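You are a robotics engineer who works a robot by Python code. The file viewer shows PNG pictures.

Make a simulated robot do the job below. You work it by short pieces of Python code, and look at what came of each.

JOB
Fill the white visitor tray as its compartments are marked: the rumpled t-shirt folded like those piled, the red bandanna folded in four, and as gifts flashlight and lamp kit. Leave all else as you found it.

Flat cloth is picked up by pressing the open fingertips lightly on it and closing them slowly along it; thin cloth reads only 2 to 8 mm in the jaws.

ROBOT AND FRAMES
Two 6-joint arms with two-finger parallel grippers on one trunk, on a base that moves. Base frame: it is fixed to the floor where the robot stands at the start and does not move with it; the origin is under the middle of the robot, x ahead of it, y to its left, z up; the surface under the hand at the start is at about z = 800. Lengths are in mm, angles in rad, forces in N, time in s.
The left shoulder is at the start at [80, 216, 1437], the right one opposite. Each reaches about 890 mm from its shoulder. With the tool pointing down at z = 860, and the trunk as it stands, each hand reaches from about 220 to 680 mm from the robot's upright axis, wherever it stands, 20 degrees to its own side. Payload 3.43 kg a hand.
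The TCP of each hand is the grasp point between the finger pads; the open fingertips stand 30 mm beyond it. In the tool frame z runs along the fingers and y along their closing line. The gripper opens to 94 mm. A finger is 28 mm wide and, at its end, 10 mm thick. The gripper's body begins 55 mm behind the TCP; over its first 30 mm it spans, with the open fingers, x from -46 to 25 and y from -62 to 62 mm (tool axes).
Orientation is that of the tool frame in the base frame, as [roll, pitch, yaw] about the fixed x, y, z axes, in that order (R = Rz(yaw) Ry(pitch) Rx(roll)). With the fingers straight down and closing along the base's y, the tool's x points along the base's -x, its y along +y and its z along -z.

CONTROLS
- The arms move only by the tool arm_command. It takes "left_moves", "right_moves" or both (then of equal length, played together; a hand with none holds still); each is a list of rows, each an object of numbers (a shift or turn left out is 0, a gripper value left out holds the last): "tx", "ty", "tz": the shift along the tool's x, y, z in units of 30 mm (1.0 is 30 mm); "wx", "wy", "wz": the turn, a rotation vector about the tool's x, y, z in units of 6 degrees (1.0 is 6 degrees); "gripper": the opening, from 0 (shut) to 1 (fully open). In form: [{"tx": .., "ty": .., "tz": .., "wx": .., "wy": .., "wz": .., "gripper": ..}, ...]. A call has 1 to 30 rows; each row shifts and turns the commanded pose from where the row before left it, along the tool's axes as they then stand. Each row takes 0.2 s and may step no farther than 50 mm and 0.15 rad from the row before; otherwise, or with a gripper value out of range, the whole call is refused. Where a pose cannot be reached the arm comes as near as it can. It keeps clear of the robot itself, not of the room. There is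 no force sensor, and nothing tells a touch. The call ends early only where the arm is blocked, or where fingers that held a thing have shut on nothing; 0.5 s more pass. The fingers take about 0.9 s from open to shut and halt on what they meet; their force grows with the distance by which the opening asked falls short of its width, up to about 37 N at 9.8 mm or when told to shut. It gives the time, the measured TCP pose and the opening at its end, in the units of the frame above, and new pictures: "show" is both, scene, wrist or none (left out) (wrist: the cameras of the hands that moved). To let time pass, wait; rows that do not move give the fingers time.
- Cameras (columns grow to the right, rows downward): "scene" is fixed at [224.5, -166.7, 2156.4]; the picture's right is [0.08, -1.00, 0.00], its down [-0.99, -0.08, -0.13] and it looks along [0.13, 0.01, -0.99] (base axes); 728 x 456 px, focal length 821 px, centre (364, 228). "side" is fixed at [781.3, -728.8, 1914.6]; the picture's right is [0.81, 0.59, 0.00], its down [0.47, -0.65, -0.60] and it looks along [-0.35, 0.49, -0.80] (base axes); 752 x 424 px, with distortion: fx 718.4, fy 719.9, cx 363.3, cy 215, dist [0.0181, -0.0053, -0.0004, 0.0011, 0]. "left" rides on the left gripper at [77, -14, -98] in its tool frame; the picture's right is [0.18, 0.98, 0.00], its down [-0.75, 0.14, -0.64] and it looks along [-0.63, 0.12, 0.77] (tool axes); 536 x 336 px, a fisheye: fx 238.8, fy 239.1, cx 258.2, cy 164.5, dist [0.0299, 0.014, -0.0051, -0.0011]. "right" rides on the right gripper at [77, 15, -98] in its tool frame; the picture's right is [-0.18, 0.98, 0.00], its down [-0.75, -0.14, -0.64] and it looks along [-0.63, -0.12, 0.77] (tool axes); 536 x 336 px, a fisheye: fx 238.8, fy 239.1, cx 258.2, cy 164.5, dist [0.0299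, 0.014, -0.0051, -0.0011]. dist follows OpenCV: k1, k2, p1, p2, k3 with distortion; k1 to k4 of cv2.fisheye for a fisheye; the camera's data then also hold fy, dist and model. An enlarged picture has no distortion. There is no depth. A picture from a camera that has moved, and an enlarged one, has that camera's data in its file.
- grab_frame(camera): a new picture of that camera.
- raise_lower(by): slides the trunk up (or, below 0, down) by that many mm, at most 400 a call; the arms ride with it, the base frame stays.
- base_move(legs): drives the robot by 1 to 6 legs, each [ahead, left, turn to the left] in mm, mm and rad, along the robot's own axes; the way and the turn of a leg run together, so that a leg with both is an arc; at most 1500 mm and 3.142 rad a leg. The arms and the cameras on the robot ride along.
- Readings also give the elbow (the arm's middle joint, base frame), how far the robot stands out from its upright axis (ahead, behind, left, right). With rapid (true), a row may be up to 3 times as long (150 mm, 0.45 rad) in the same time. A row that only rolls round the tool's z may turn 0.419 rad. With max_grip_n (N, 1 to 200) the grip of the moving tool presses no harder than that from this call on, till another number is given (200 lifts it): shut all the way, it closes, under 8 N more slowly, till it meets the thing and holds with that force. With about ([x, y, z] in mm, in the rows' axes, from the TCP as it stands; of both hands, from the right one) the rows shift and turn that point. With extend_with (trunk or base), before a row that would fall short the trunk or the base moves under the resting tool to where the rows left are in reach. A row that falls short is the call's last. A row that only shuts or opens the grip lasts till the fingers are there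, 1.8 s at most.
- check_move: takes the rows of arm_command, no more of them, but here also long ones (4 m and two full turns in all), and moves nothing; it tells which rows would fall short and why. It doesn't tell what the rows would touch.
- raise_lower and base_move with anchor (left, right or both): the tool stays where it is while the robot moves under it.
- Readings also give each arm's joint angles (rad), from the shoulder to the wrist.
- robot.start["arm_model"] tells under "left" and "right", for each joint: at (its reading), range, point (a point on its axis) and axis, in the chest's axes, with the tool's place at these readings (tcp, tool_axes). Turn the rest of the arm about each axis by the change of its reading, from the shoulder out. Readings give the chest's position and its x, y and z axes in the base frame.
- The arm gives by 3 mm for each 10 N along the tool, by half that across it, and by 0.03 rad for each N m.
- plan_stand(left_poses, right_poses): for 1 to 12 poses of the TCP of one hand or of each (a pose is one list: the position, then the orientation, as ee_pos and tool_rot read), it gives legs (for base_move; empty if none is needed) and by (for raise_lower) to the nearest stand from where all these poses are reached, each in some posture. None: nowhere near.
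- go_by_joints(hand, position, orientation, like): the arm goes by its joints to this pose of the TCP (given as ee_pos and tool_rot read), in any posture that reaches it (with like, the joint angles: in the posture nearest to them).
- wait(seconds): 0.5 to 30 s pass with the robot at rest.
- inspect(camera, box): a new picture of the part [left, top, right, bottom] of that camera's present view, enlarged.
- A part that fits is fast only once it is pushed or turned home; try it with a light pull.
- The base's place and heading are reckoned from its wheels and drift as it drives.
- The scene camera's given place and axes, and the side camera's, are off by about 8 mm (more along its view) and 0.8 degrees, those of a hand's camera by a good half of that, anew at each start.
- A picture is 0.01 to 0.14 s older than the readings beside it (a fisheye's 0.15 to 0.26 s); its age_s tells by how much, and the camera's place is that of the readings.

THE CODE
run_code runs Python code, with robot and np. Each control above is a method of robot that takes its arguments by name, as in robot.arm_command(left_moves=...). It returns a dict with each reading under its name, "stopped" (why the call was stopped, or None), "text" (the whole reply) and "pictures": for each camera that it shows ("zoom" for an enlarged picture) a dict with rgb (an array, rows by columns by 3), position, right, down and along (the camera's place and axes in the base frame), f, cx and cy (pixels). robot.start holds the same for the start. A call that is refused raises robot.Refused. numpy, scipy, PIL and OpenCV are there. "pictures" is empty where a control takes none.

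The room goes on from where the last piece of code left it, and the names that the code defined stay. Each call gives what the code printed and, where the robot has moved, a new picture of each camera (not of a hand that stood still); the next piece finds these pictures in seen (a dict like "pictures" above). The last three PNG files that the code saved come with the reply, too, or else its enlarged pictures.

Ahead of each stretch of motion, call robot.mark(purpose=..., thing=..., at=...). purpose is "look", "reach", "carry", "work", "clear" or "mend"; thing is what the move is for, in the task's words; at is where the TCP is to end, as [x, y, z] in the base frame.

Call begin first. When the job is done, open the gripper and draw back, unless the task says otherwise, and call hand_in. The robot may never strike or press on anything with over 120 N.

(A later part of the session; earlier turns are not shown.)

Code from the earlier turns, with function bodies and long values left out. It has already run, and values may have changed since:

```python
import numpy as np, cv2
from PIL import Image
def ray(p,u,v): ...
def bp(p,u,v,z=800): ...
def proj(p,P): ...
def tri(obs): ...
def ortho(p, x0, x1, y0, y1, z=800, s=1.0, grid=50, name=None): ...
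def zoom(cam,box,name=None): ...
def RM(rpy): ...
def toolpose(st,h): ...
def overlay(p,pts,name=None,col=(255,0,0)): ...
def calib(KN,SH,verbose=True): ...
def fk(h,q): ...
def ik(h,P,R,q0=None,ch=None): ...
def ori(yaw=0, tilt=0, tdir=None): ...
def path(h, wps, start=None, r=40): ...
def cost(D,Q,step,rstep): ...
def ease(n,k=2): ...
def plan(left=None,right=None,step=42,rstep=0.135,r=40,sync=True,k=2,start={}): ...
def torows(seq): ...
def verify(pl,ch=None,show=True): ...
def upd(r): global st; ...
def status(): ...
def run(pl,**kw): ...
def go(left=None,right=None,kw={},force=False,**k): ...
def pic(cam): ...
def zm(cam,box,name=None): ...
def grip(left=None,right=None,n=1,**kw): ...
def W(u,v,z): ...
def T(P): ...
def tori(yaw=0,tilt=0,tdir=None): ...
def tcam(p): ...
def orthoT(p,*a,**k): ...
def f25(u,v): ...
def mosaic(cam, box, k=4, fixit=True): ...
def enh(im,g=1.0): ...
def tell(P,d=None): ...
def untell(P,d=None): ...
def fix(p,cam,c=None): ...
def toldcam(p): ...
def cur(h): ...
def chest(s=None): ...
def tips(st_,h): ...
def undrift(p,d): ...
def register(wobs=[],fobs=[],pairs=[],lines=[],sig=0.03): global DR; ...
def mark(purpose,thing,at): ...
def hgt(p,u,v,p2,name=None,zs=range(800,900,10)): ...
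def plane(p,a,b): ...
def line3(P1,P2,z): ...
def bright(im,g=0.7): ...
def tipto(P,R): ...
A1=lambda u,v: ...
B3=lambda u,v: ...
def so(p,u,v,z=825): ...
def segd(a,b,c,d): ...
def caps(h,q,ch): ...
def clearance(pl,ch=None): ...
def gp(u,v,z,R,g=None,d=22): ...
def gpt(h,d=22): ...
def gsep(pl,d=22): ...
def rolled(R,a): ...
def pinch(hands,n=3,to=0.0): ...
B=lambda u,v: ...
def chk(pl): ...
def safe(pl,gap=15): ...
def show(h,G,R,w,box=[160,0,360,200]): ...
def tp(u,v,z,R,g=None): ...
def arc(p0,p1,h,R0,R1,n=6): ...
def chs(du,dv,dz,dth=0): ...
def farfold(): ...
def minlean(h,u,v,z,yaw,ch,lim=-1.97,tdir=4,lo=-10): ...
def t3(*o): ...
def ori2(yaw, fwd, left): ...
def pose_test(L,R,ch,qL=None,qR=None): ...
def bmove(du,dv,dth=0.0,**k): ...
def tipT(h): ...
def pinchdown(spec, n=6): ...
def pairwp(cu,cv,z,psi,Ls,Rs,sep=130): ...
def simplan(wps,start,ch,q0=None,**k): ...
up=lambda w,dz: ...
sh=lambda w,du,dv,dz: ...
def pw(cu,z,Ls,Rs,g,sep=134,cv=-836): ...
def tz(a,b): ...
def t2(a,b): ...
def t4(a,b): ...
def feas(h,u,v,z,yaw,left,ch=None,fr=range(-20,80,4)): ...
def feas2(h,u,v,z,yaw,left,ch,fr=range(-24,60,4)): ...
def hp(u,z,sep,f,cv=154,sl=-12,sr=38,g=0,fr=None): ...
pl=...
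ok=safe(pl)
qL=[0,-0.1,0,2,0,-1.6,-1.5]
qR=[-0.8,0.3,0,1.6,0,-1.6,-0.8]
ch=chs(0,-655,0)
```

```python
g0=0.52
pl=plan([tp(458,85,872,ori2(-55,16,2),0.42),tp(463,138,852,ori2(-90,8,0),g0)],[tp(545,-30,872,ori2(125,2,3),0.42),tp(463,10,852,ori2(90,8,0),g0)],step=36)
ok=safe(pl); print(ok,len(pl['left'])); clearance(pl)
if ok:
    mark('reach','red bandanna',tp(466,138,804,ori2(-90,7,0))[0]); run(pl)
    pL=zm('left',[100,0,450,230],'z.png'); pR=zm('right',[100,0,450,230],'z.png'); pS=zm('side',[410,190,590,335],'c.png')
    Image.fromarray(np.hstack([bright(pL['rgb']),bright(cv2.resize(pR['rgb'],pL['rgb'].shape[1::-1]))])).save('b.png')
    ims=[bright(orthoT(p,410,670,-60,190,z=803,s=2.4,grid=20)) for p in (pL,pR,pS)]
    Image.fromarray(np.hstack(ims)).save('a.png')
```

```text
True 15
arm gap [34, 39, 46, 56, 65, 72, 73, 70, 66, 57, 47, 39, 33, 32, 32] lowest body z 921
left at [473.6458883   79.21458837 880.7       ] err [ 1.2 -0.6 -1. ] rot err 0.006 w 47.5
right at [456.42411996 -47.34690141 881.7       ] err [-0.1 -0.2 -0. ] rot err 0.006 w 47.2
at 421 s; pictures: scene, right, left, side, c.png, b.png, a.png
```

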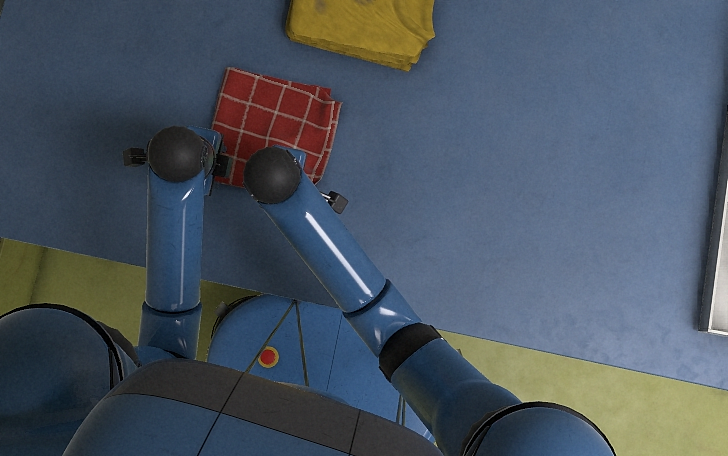

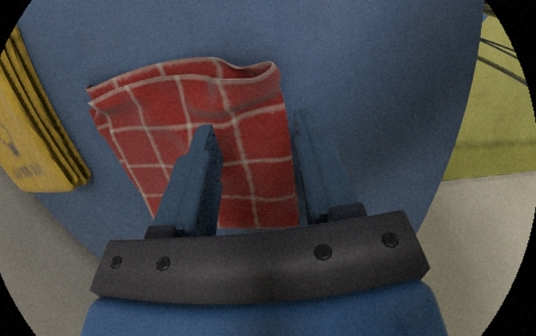

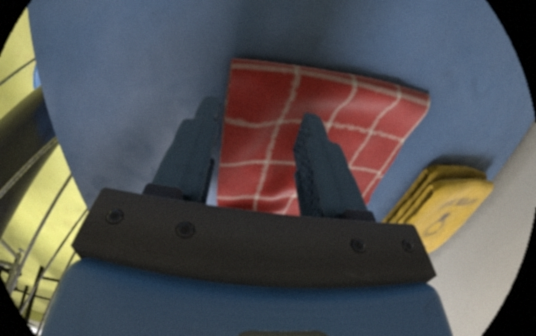

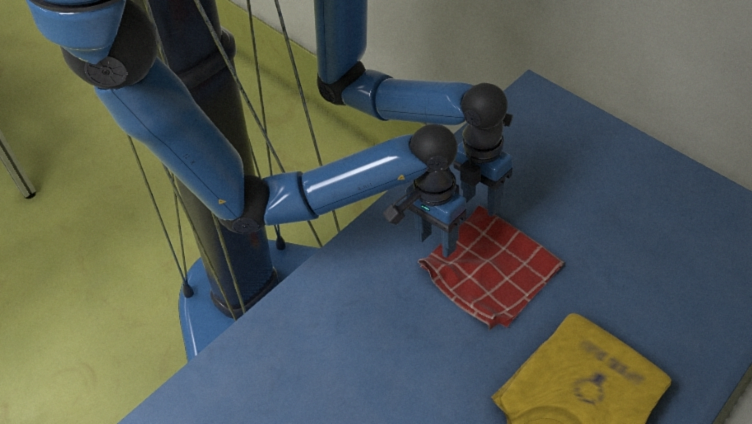

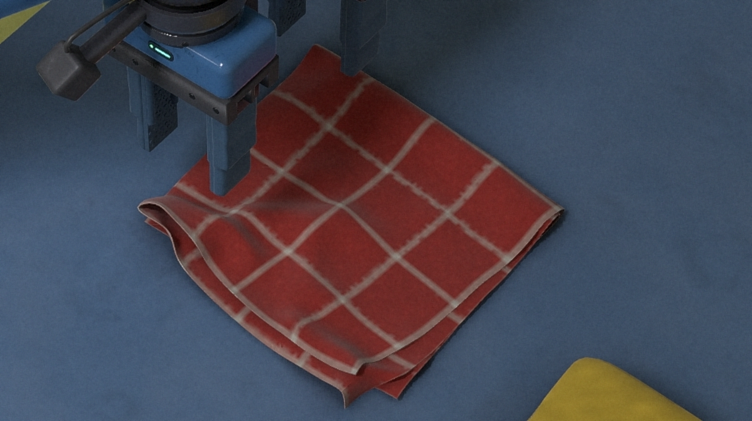

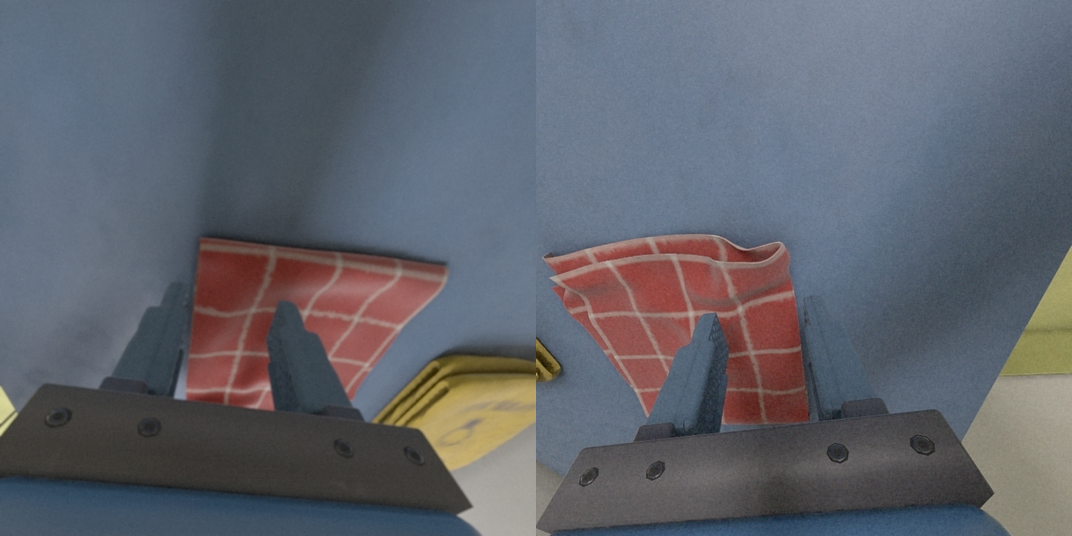

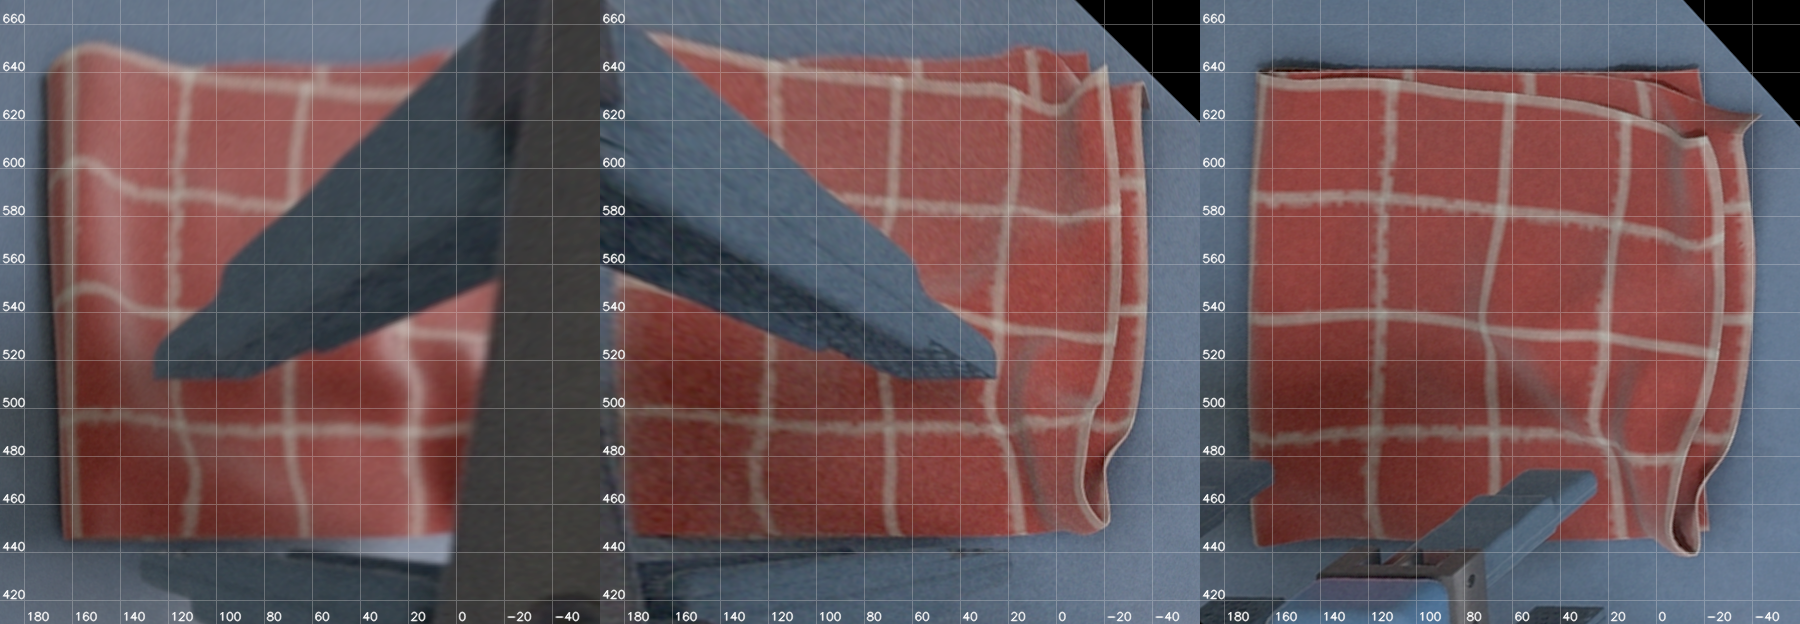

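```python
pl=plan([tp(464,137,802.8,ori2(-90,7,0),g0)],[tp(464,15,802.8,ori2(90,7,0),g0)],step=18)
ok=safe(pl); print(ok,len(pl['left']))
if ok:
    run(pl); print(tipT('left'),tipT('right')); cmd={h:pl[h][-1] for h in pl}
    pL=zm('left',[160,30,370,180],'z.png'); pR=zm('right',[160,30,370,180],'z.png'); pS=zm('side',[410,190,590,335],'c.png')
    Image.fromarray(np.hstack([bright(pL['rgb']),bright(cv2.resize(pR['rgb'],pL['rgb'].shape[1::-1]))])).save('b.png')
```

```text
True 6
left at [473.73250446  78.91045412 833.9       ] err [-0.1  0.3  1.3] rot err 0.001 w 47.2
right at [459.52941786 -42.77994127 834.7       ] err [ 0.9 -0.4  2.1] rot err 0.006 w 49.5
[463.9 137.3 804.1] [465.   14.7 804.9]
at 422 s; pictures: scene, right, left, side, z.png, c.png, b.png
```

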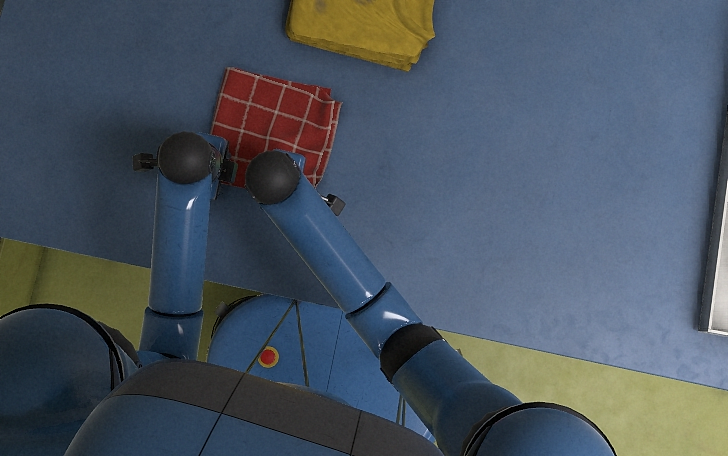

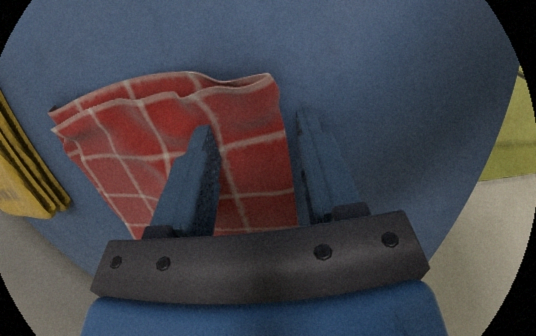

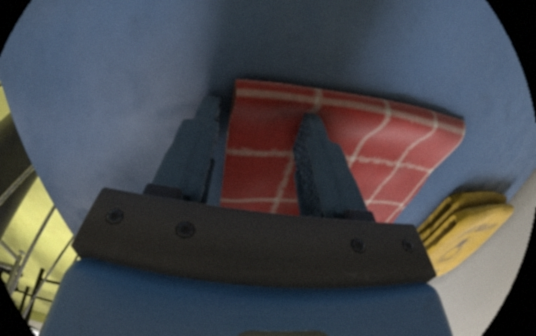

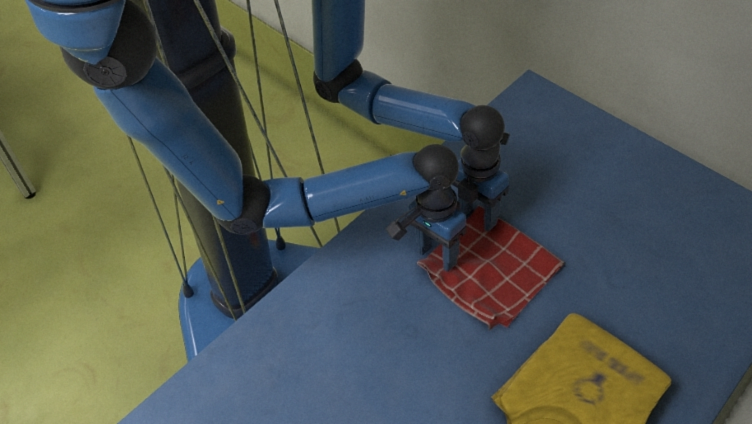

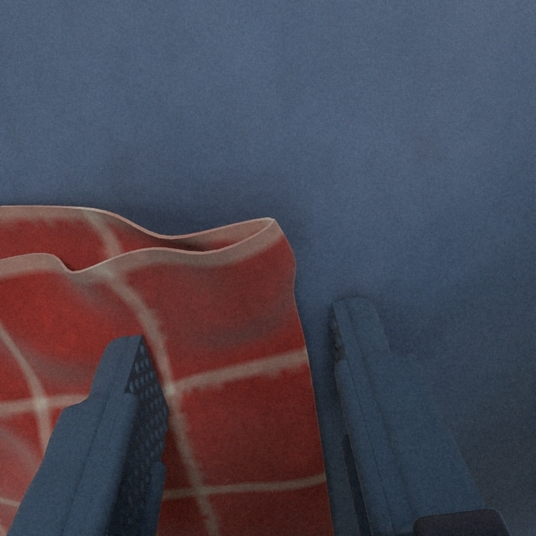

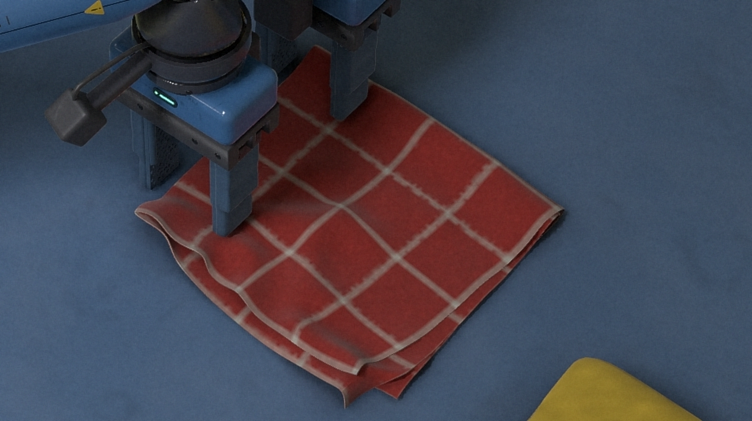

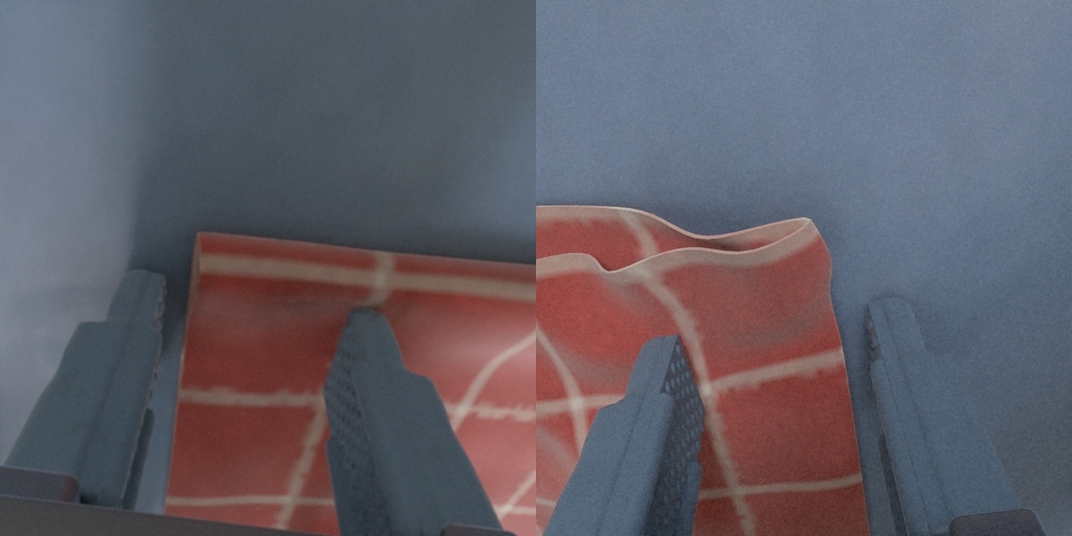

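```python
sch=[(464,802.5,7,0.46),(465,802.4,7.3,0.39),(467,802.4,8,0.32),(469,802.4,9,0.25),(471,802.5,10.5,0.18),(473,802.7,12,0.11),(475,803,14,0.04),(476,803.5,15,0.0),(476,804,15,0.0)]
pl={'left':[cmd['left']]+[tp(u_,137,z_,ori2(-90,f,0),g) for u_,z_,f,g in sch],'right':[cmd['right']]+[tp(u_,15,z_,ori2(90,f,0),g) for u_,z_,f,g in sch]}
if safe(pl):
    mark('carry','red bandanna',pl['left'][-1][0]); run(pl); print(tipT('left'),tipT('right')); cmd={h:pl[h][-1] for h in pl}
    pL=zm('left',[160,30,370,180],'z.png'); pR=zm('right',[160,30,370,180],'z.png'); pS=zm('side',[410,190,590,335],'c.png')
    Image.fromarray(np.hstack([bright(pL['rgb']),bright(cv2.resize(pR['rgb'],pL['rgb'].shape[1::-1]))])).save('b.png')
```

```text
left at [481.1587176   77.07978254 834.1       ] err [-0.5 -0.6  1.1] rot err 0.007 w 2.0
right at [466.31831784 -43.18098635 833.7       ] err [-0.1  0.2  0.7] rot err 0.002 w 2.6
[475.4 136.5 805.1] [475.9  15.2 804.7]
at 425 s; pictures: scene, right, left, side, z.png, c.png, b.png
```

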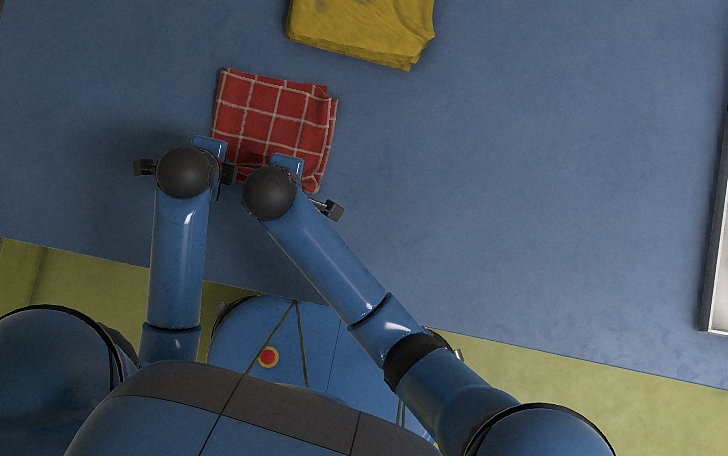

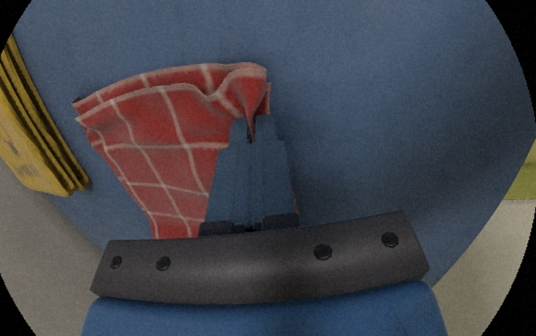

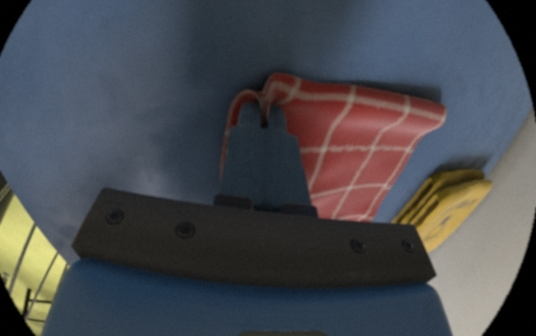

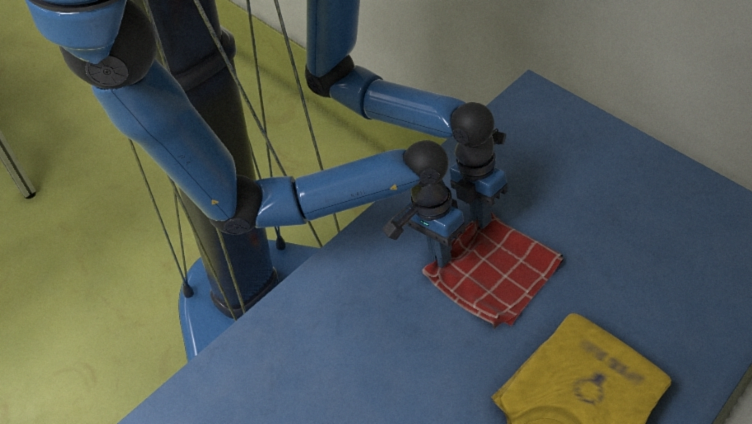

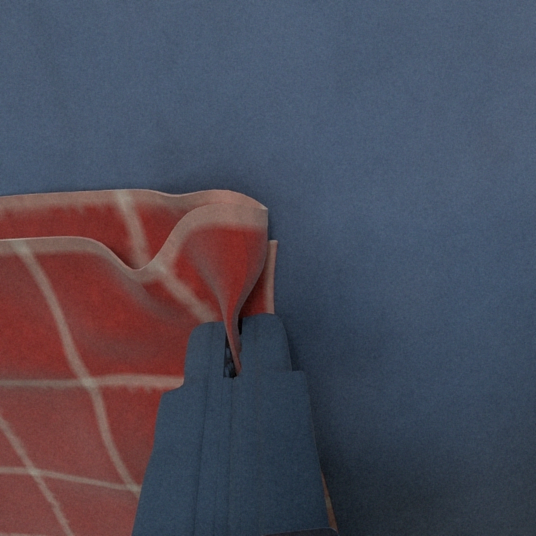

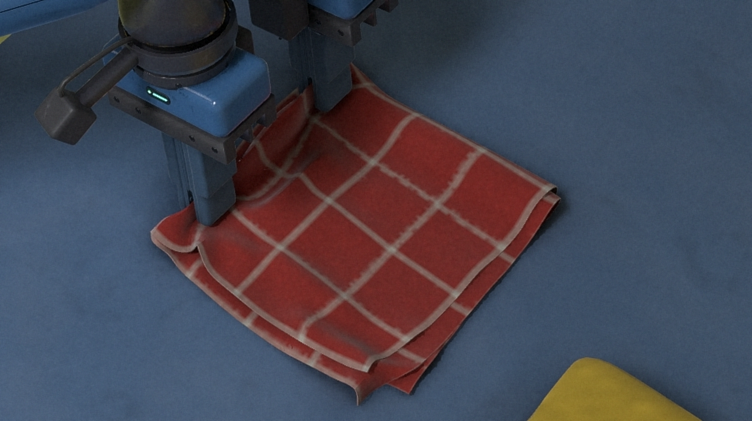

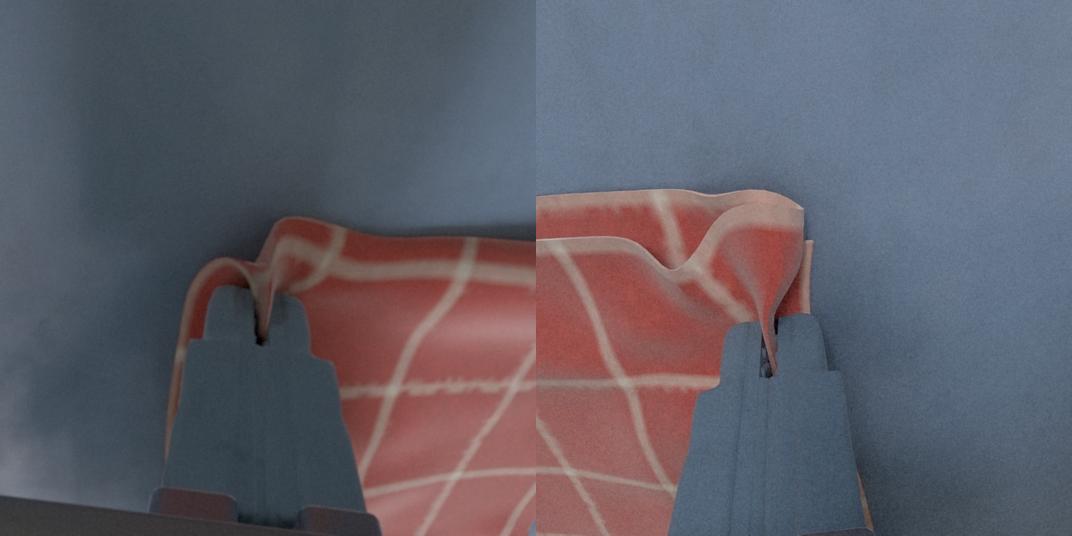

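```python
pL=zm('left',[200,60,310,230],'z.png'); pR=zm('right',[220,50,320,230],'z.png')
a=bright(pL['rgb']); b=bright(pR['rgb']); print(a.shape,b.shape)
Image.fromarray(np.hstack([a,cv2.resize(b,(int(b.shape[1]*a.shape[0]/b.shape[0]),a.shape[0]))])).save('b.png')
m=mosaic('scene',[190,55,350,215],k=2)
ims=[bright(orthoT(p,410,670,-60,190,z=803,s=2.4,grid=20)) for p in (pic('left'),pic('right'),m)]
Image.fromarray(np.hstack(ims)).save('a.png'); zm('side',[420,205,510,290],'c.png')
```

```text
(536, 536, 3) (536, 536, 3)
at 425 s; pictures: b.png, a.png, c.png
```

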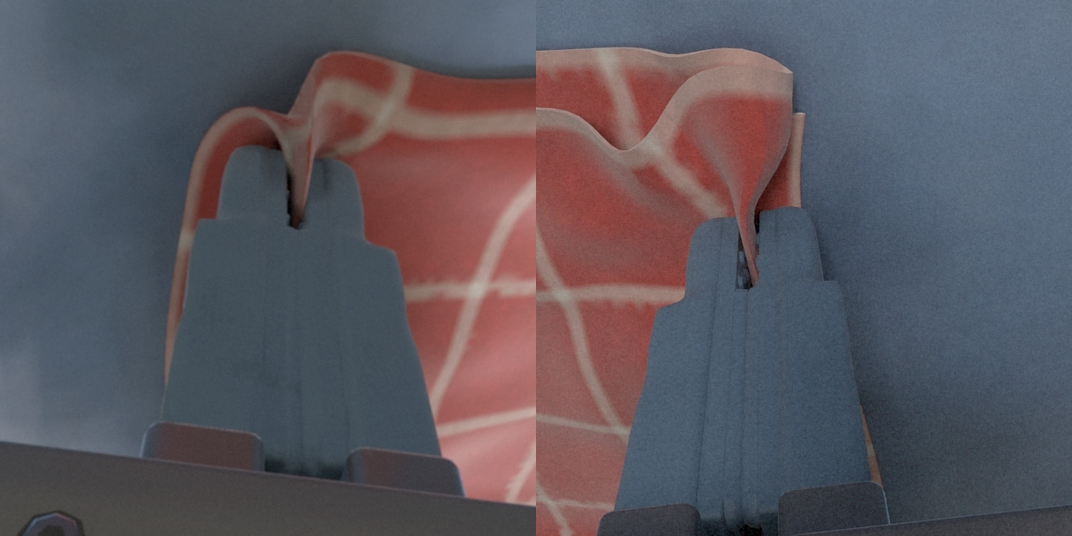

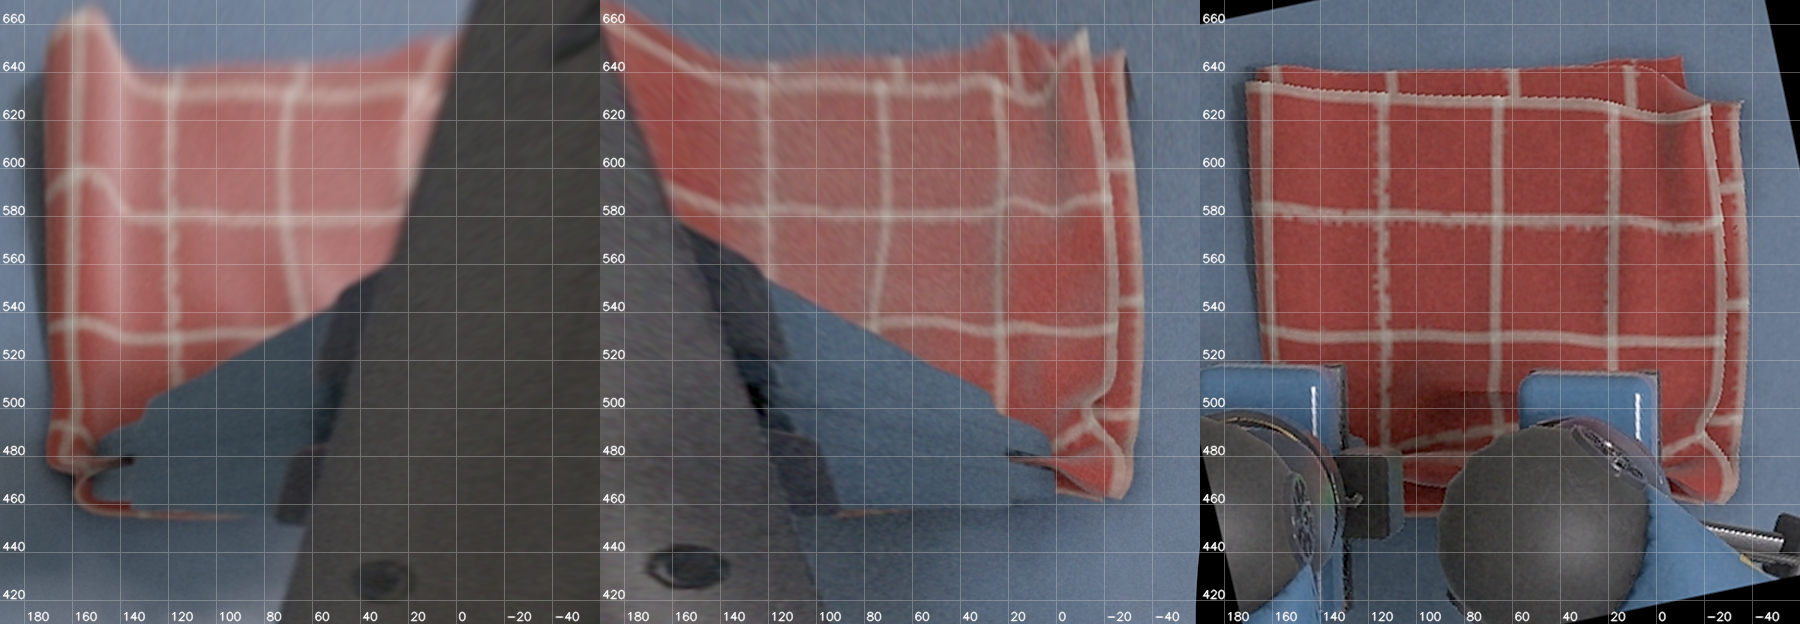

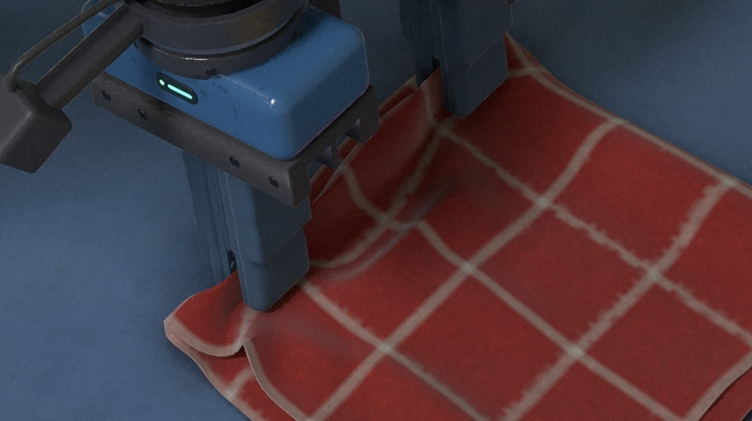

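```python
pl=plan([tp(480,137,836,ori2(-90,18,0),0)],[tp(480,15,836,ori2(90,18,0),0)],step=16,start={h:cmd[h][:2] for h in cmd})
if safe(pl):
    run(pl); print(tipT('left'),tipT('right')); cmd={h:pl[h][-1] for h in pl}
    pL=zm('left',[160,30,370,230],'z.png'); pR=zm('right',[160,30,370,230],'z.png'); pS=zm('side',[410,190,590,335],'c.png')
    Image.fromarray(np.hstack([bright(pL['rgb']),bright(cv2.resize(pR['rgb'],pL['rgb'].shape[1::-1]))])).save('b.png')
```

```text
left at [484.27339051  77.34210424 864.7       ] err [ 0.2 -0.   0.2] rot err 0.007 w 2.0
right at [469.09785646 -43.70459405 864.6       ] err [0.2 0.  0.1] rot err 0.006 w 2.6
[480.  136.9 836.1] [480.2  14.9 836.1]
at 426 s; pictures: scene, right, left, side, z.png, c.png, b.png
```

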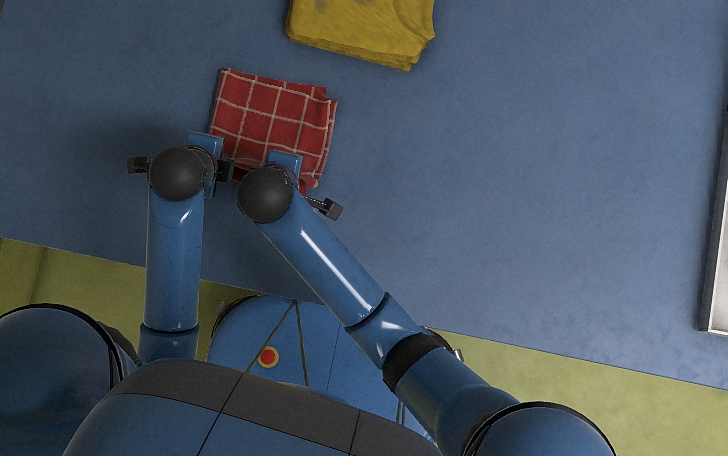

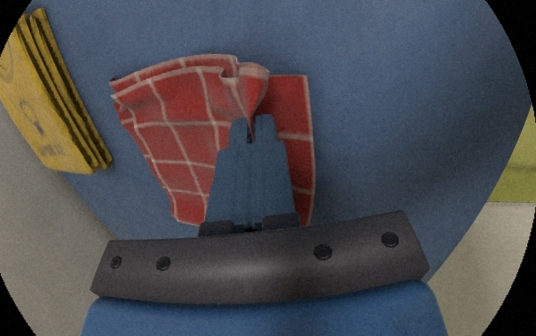

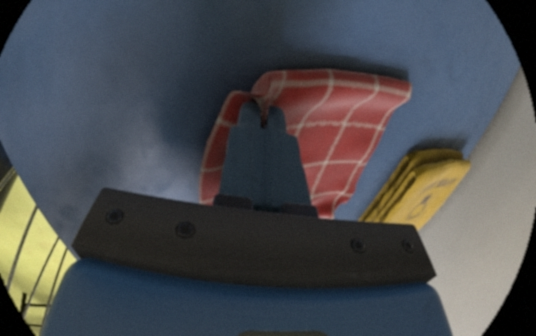

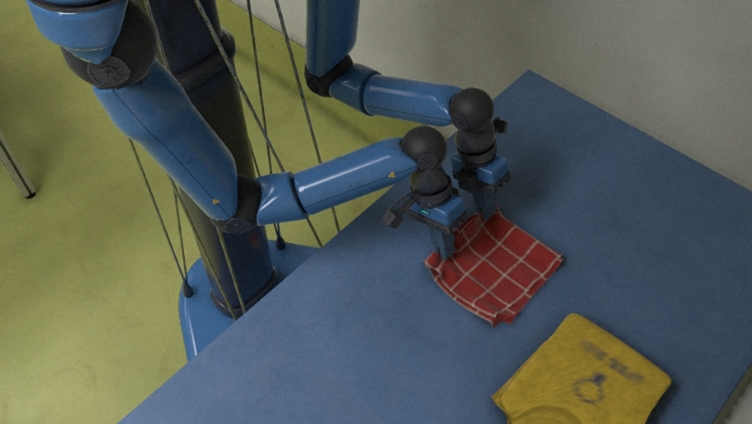

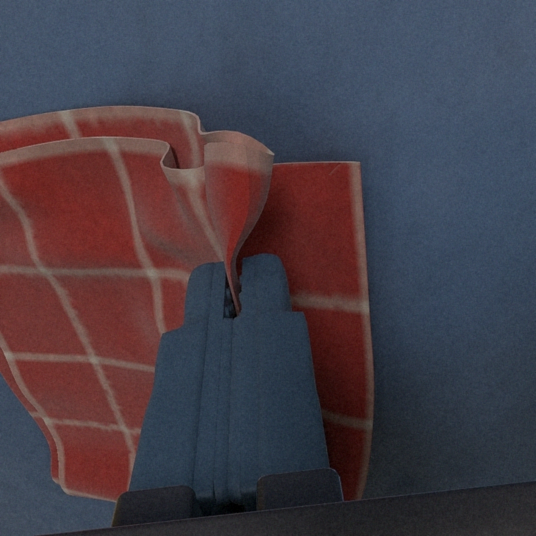

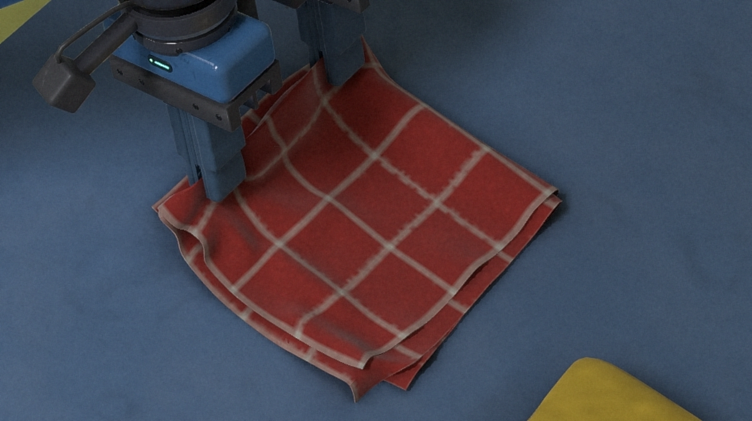

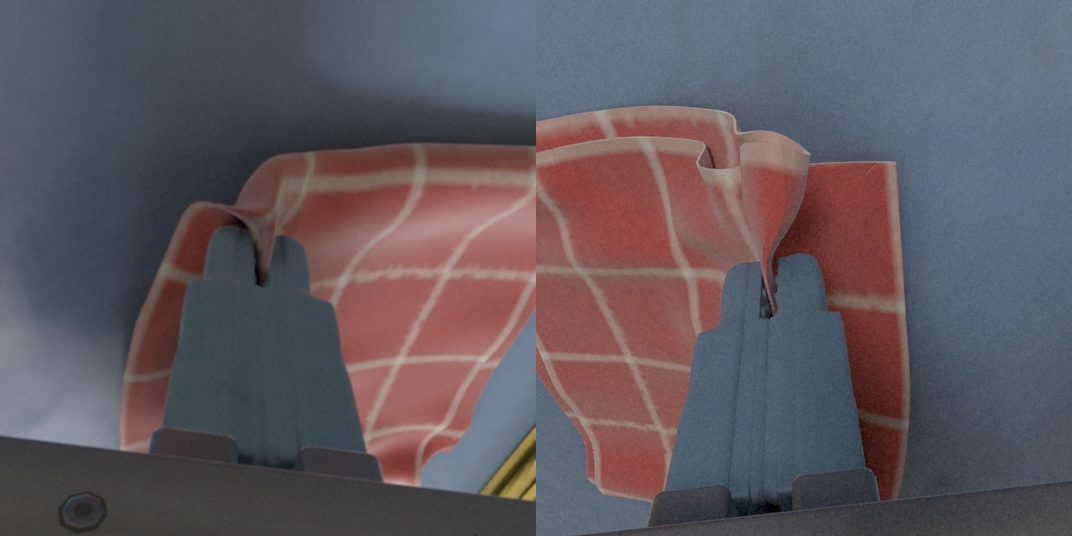

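```python
pR=zm('right',[160,30,370,230],'z.png'); pL=zm('left',[160,30,370,230],'z.png')
Image.fromarray(np.hstack([bright(orthoT(p,420,540,-50,130,z=802,s=4,grid=10)) for p in (pL,pR)])).save('a.png')
```

```text
at 426 s; pictures: z.png, a.png
```

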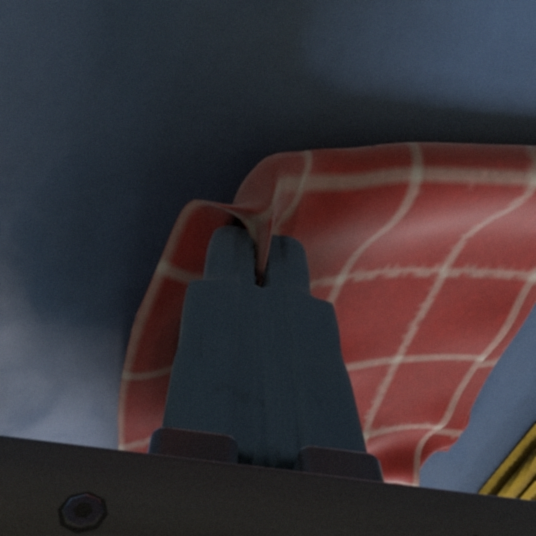

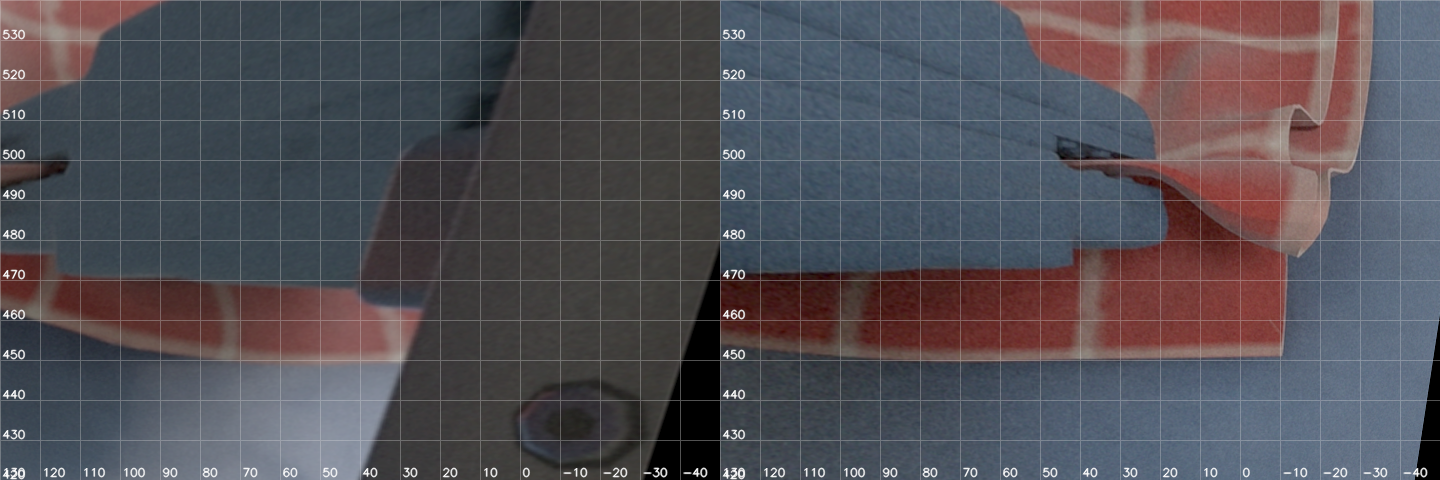

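```python
g1=0.61
seq=[cmd['right'],tp(479,15,829,ori2(90,15,0),0.15),tp(476,15,821,ori2(90,11,0),0.4),tp(474,15,816,ori2(90,7,0),g1),tp(474,15,814,ori2(90,5,0),g1),tp(474,15,813,ori2(90,5,0),g1),tp(474,15,810,ori2(90,5,0),g1),tp(474,15,805,ori2(90,5,0),g1),tp(474,15,802,ori2(90,5,0),g1)]
pl={'right':seq}
if safe(pl):
    mark('mend','red bandanna',seq[-1][0]); run(pl); print(tipT('right')); cmd['right']=seq[-1]
    pR=zm('right',[160,30,370,200],'z.png'); Image.fromarray(bright(pR['rgb'])).save('b.png'); zm('side',[420,205,510,290],'c.png')
    Image.fromarray(bright(orthoT(pR,420,540,-50,130,z=802,s=4,grid=10))).save('a.png')
```

```text
right at [469.79274112 -43.83549597 833.8       ] err [ 0.2 -0.   1.9] rot err 0.002 w 57.4
[474.2  15.  803.9]
at 428 s; pictures: scene, right, side, b.png, c.png, a.png
```

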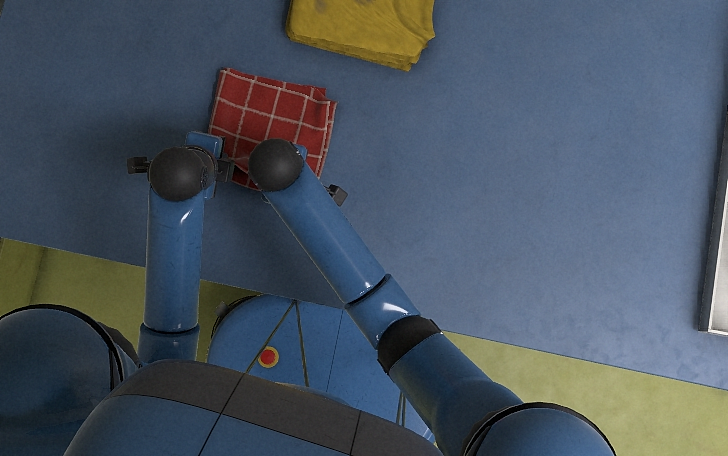

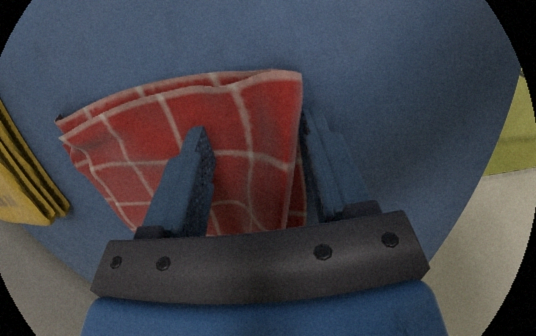

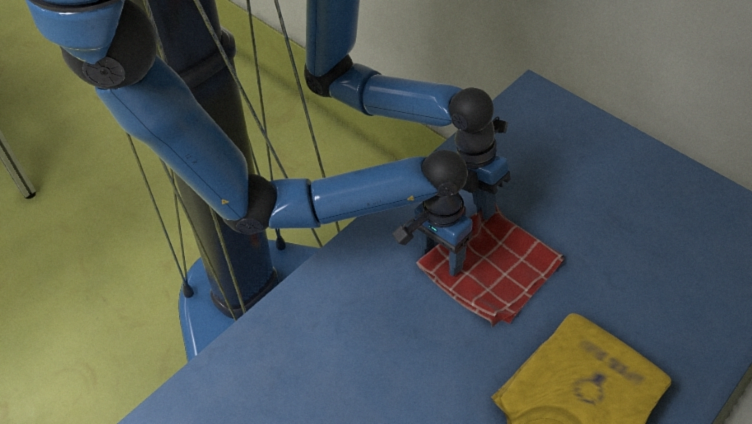

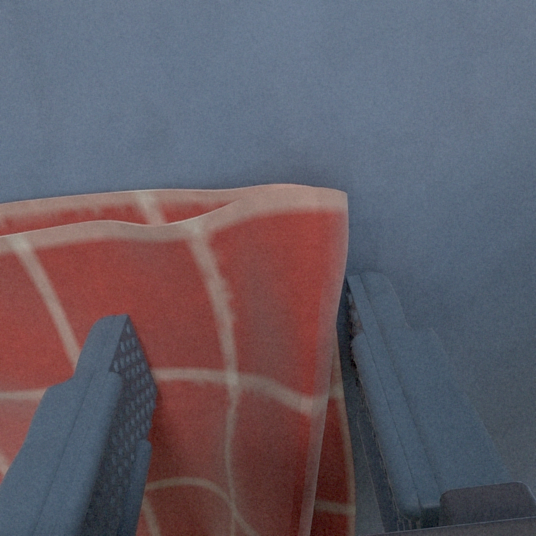

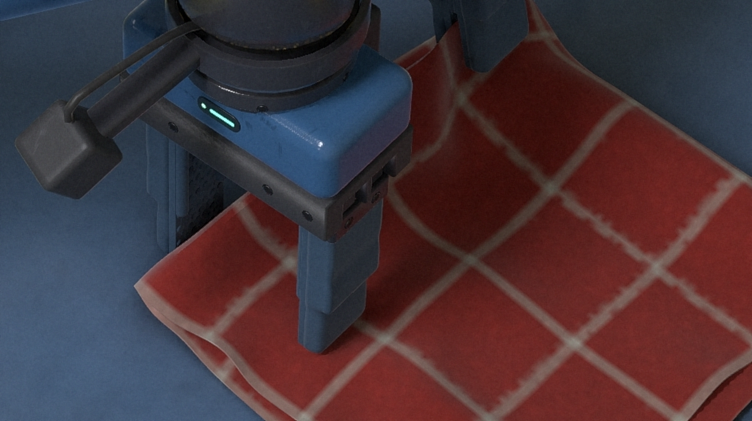

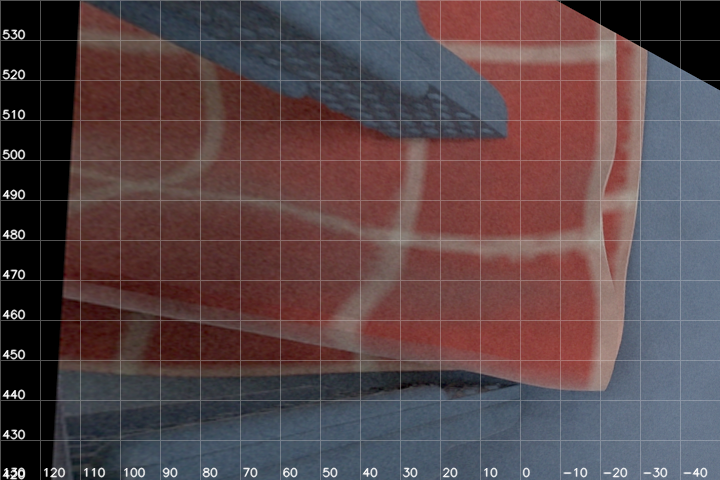

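```python
sch=[(474,801.5,4.3,0.56),(475.5,801.3,4.4,0.49),(478.5,801.2,4.7,0.43),(481.5,801.1,5.1,0.37),(484,801.0,5.7,0.31),(486,801.0,6.3,0.31)]
seq=[cmd['right']]+[tp(u_,15,z_,ori2(90,f,0),g) for u_,z_,f,g in sch]
pl={'right':seq}
if safe(pl):
    run(pl); print(tipT('right')); cmd['right']=seq[-1]
    pR=zm('right',[180,40,340,200],'z.png'); Image.fromarray(bright(pR['rgb'])).save('b.png'); zm('side',[420,225,490,290],'c.png')
    pL=zm('left',[160,30,370,230],'z.png')
```

```text
right at [479.04818832 -45.04656869 832.8       ] err [-1.8  0.2  2. ] rot err 0.009 w 27.7
[484.  15. 803.]
at 429 s; pictures: scene, right, side, b.png, c.png, z.png
```

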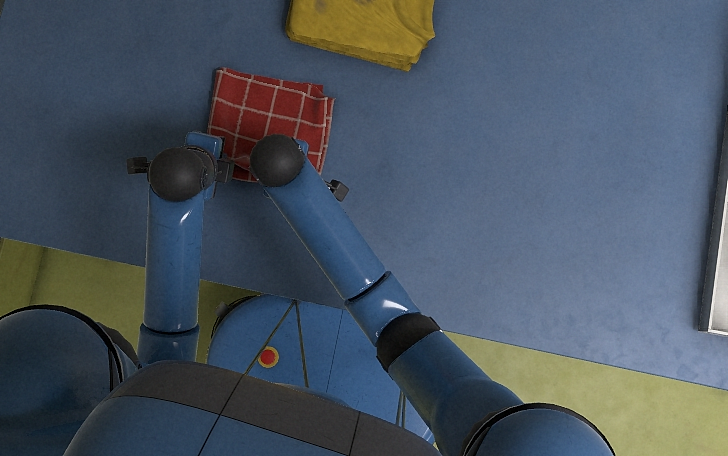

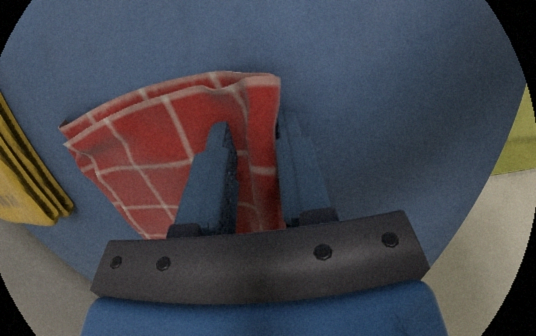

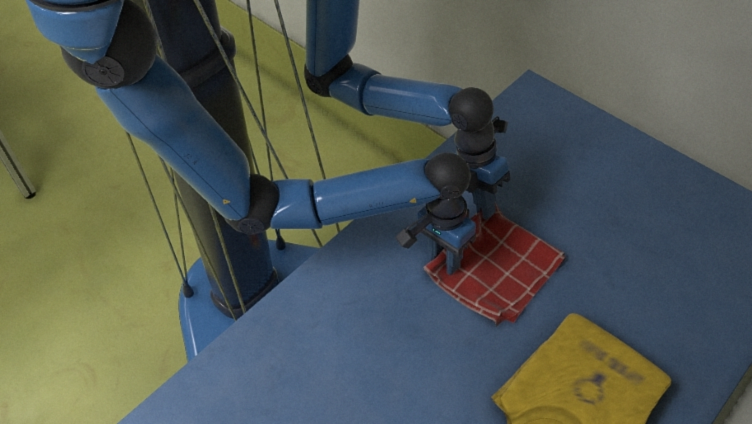

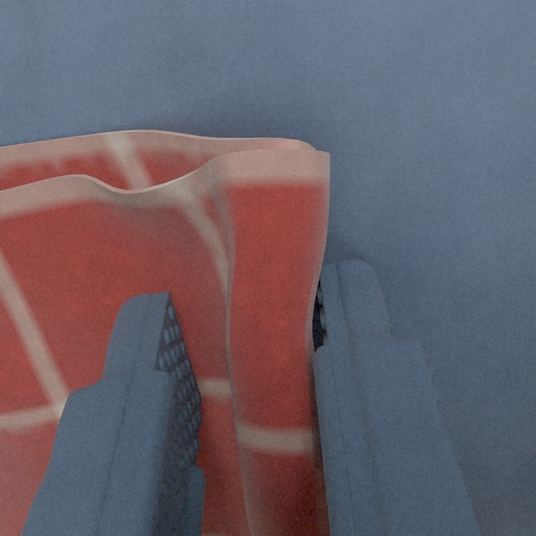

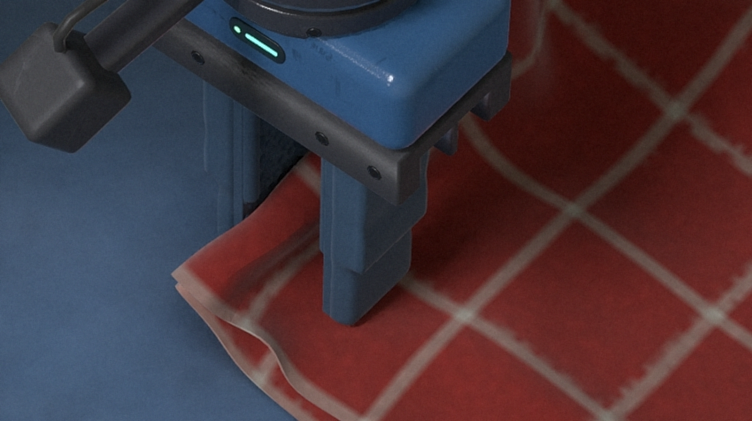

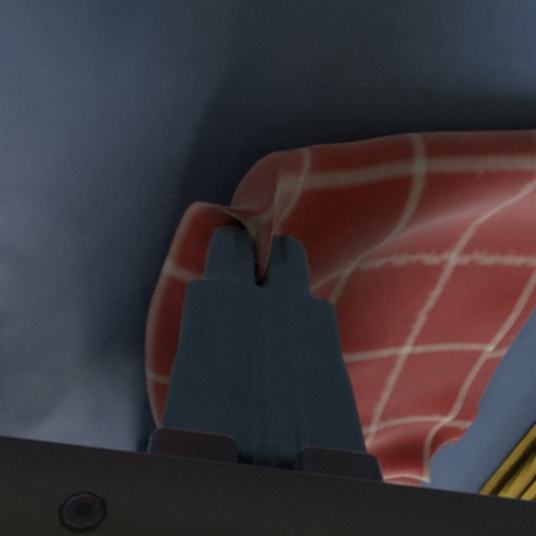

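```python
sch=[(487,800.9,6.6,0.24),(489,800.8,7.2,0.17),(491,800.8,7.7,0.10),(493,801,8,0.03),(494,801.3,8,0.0),(494,801.6,8,0.0),(494,802,8,0.0)]
seq=[cmd['right']]+[tp(u_,15,z_,ori2(90,f,0),g) for u_,z_,f,g in sch]
pl={'right':seq}
if safe(pl):
    run(pl); print(tipT('right')); cmd['right']=seq[-1]
    pR=zm('right',[180,40,340,200],'z.png'); Image.fromarray(bright(pR['rgb'])).save('b.png'); zm('side',[420,225,490,290],'c.png')
    pL=zm('left',[160,30,370,230],'z.png')
```

```text
right at [487.73079564 -45.63165861 832.7       ] err [-0.2  0.5  1. ] rot err 0.006 w 6.3
[493.9  15.4 803. ]
at 431 s; pictures: scene, right, side, b.png, c.png, z.png
```

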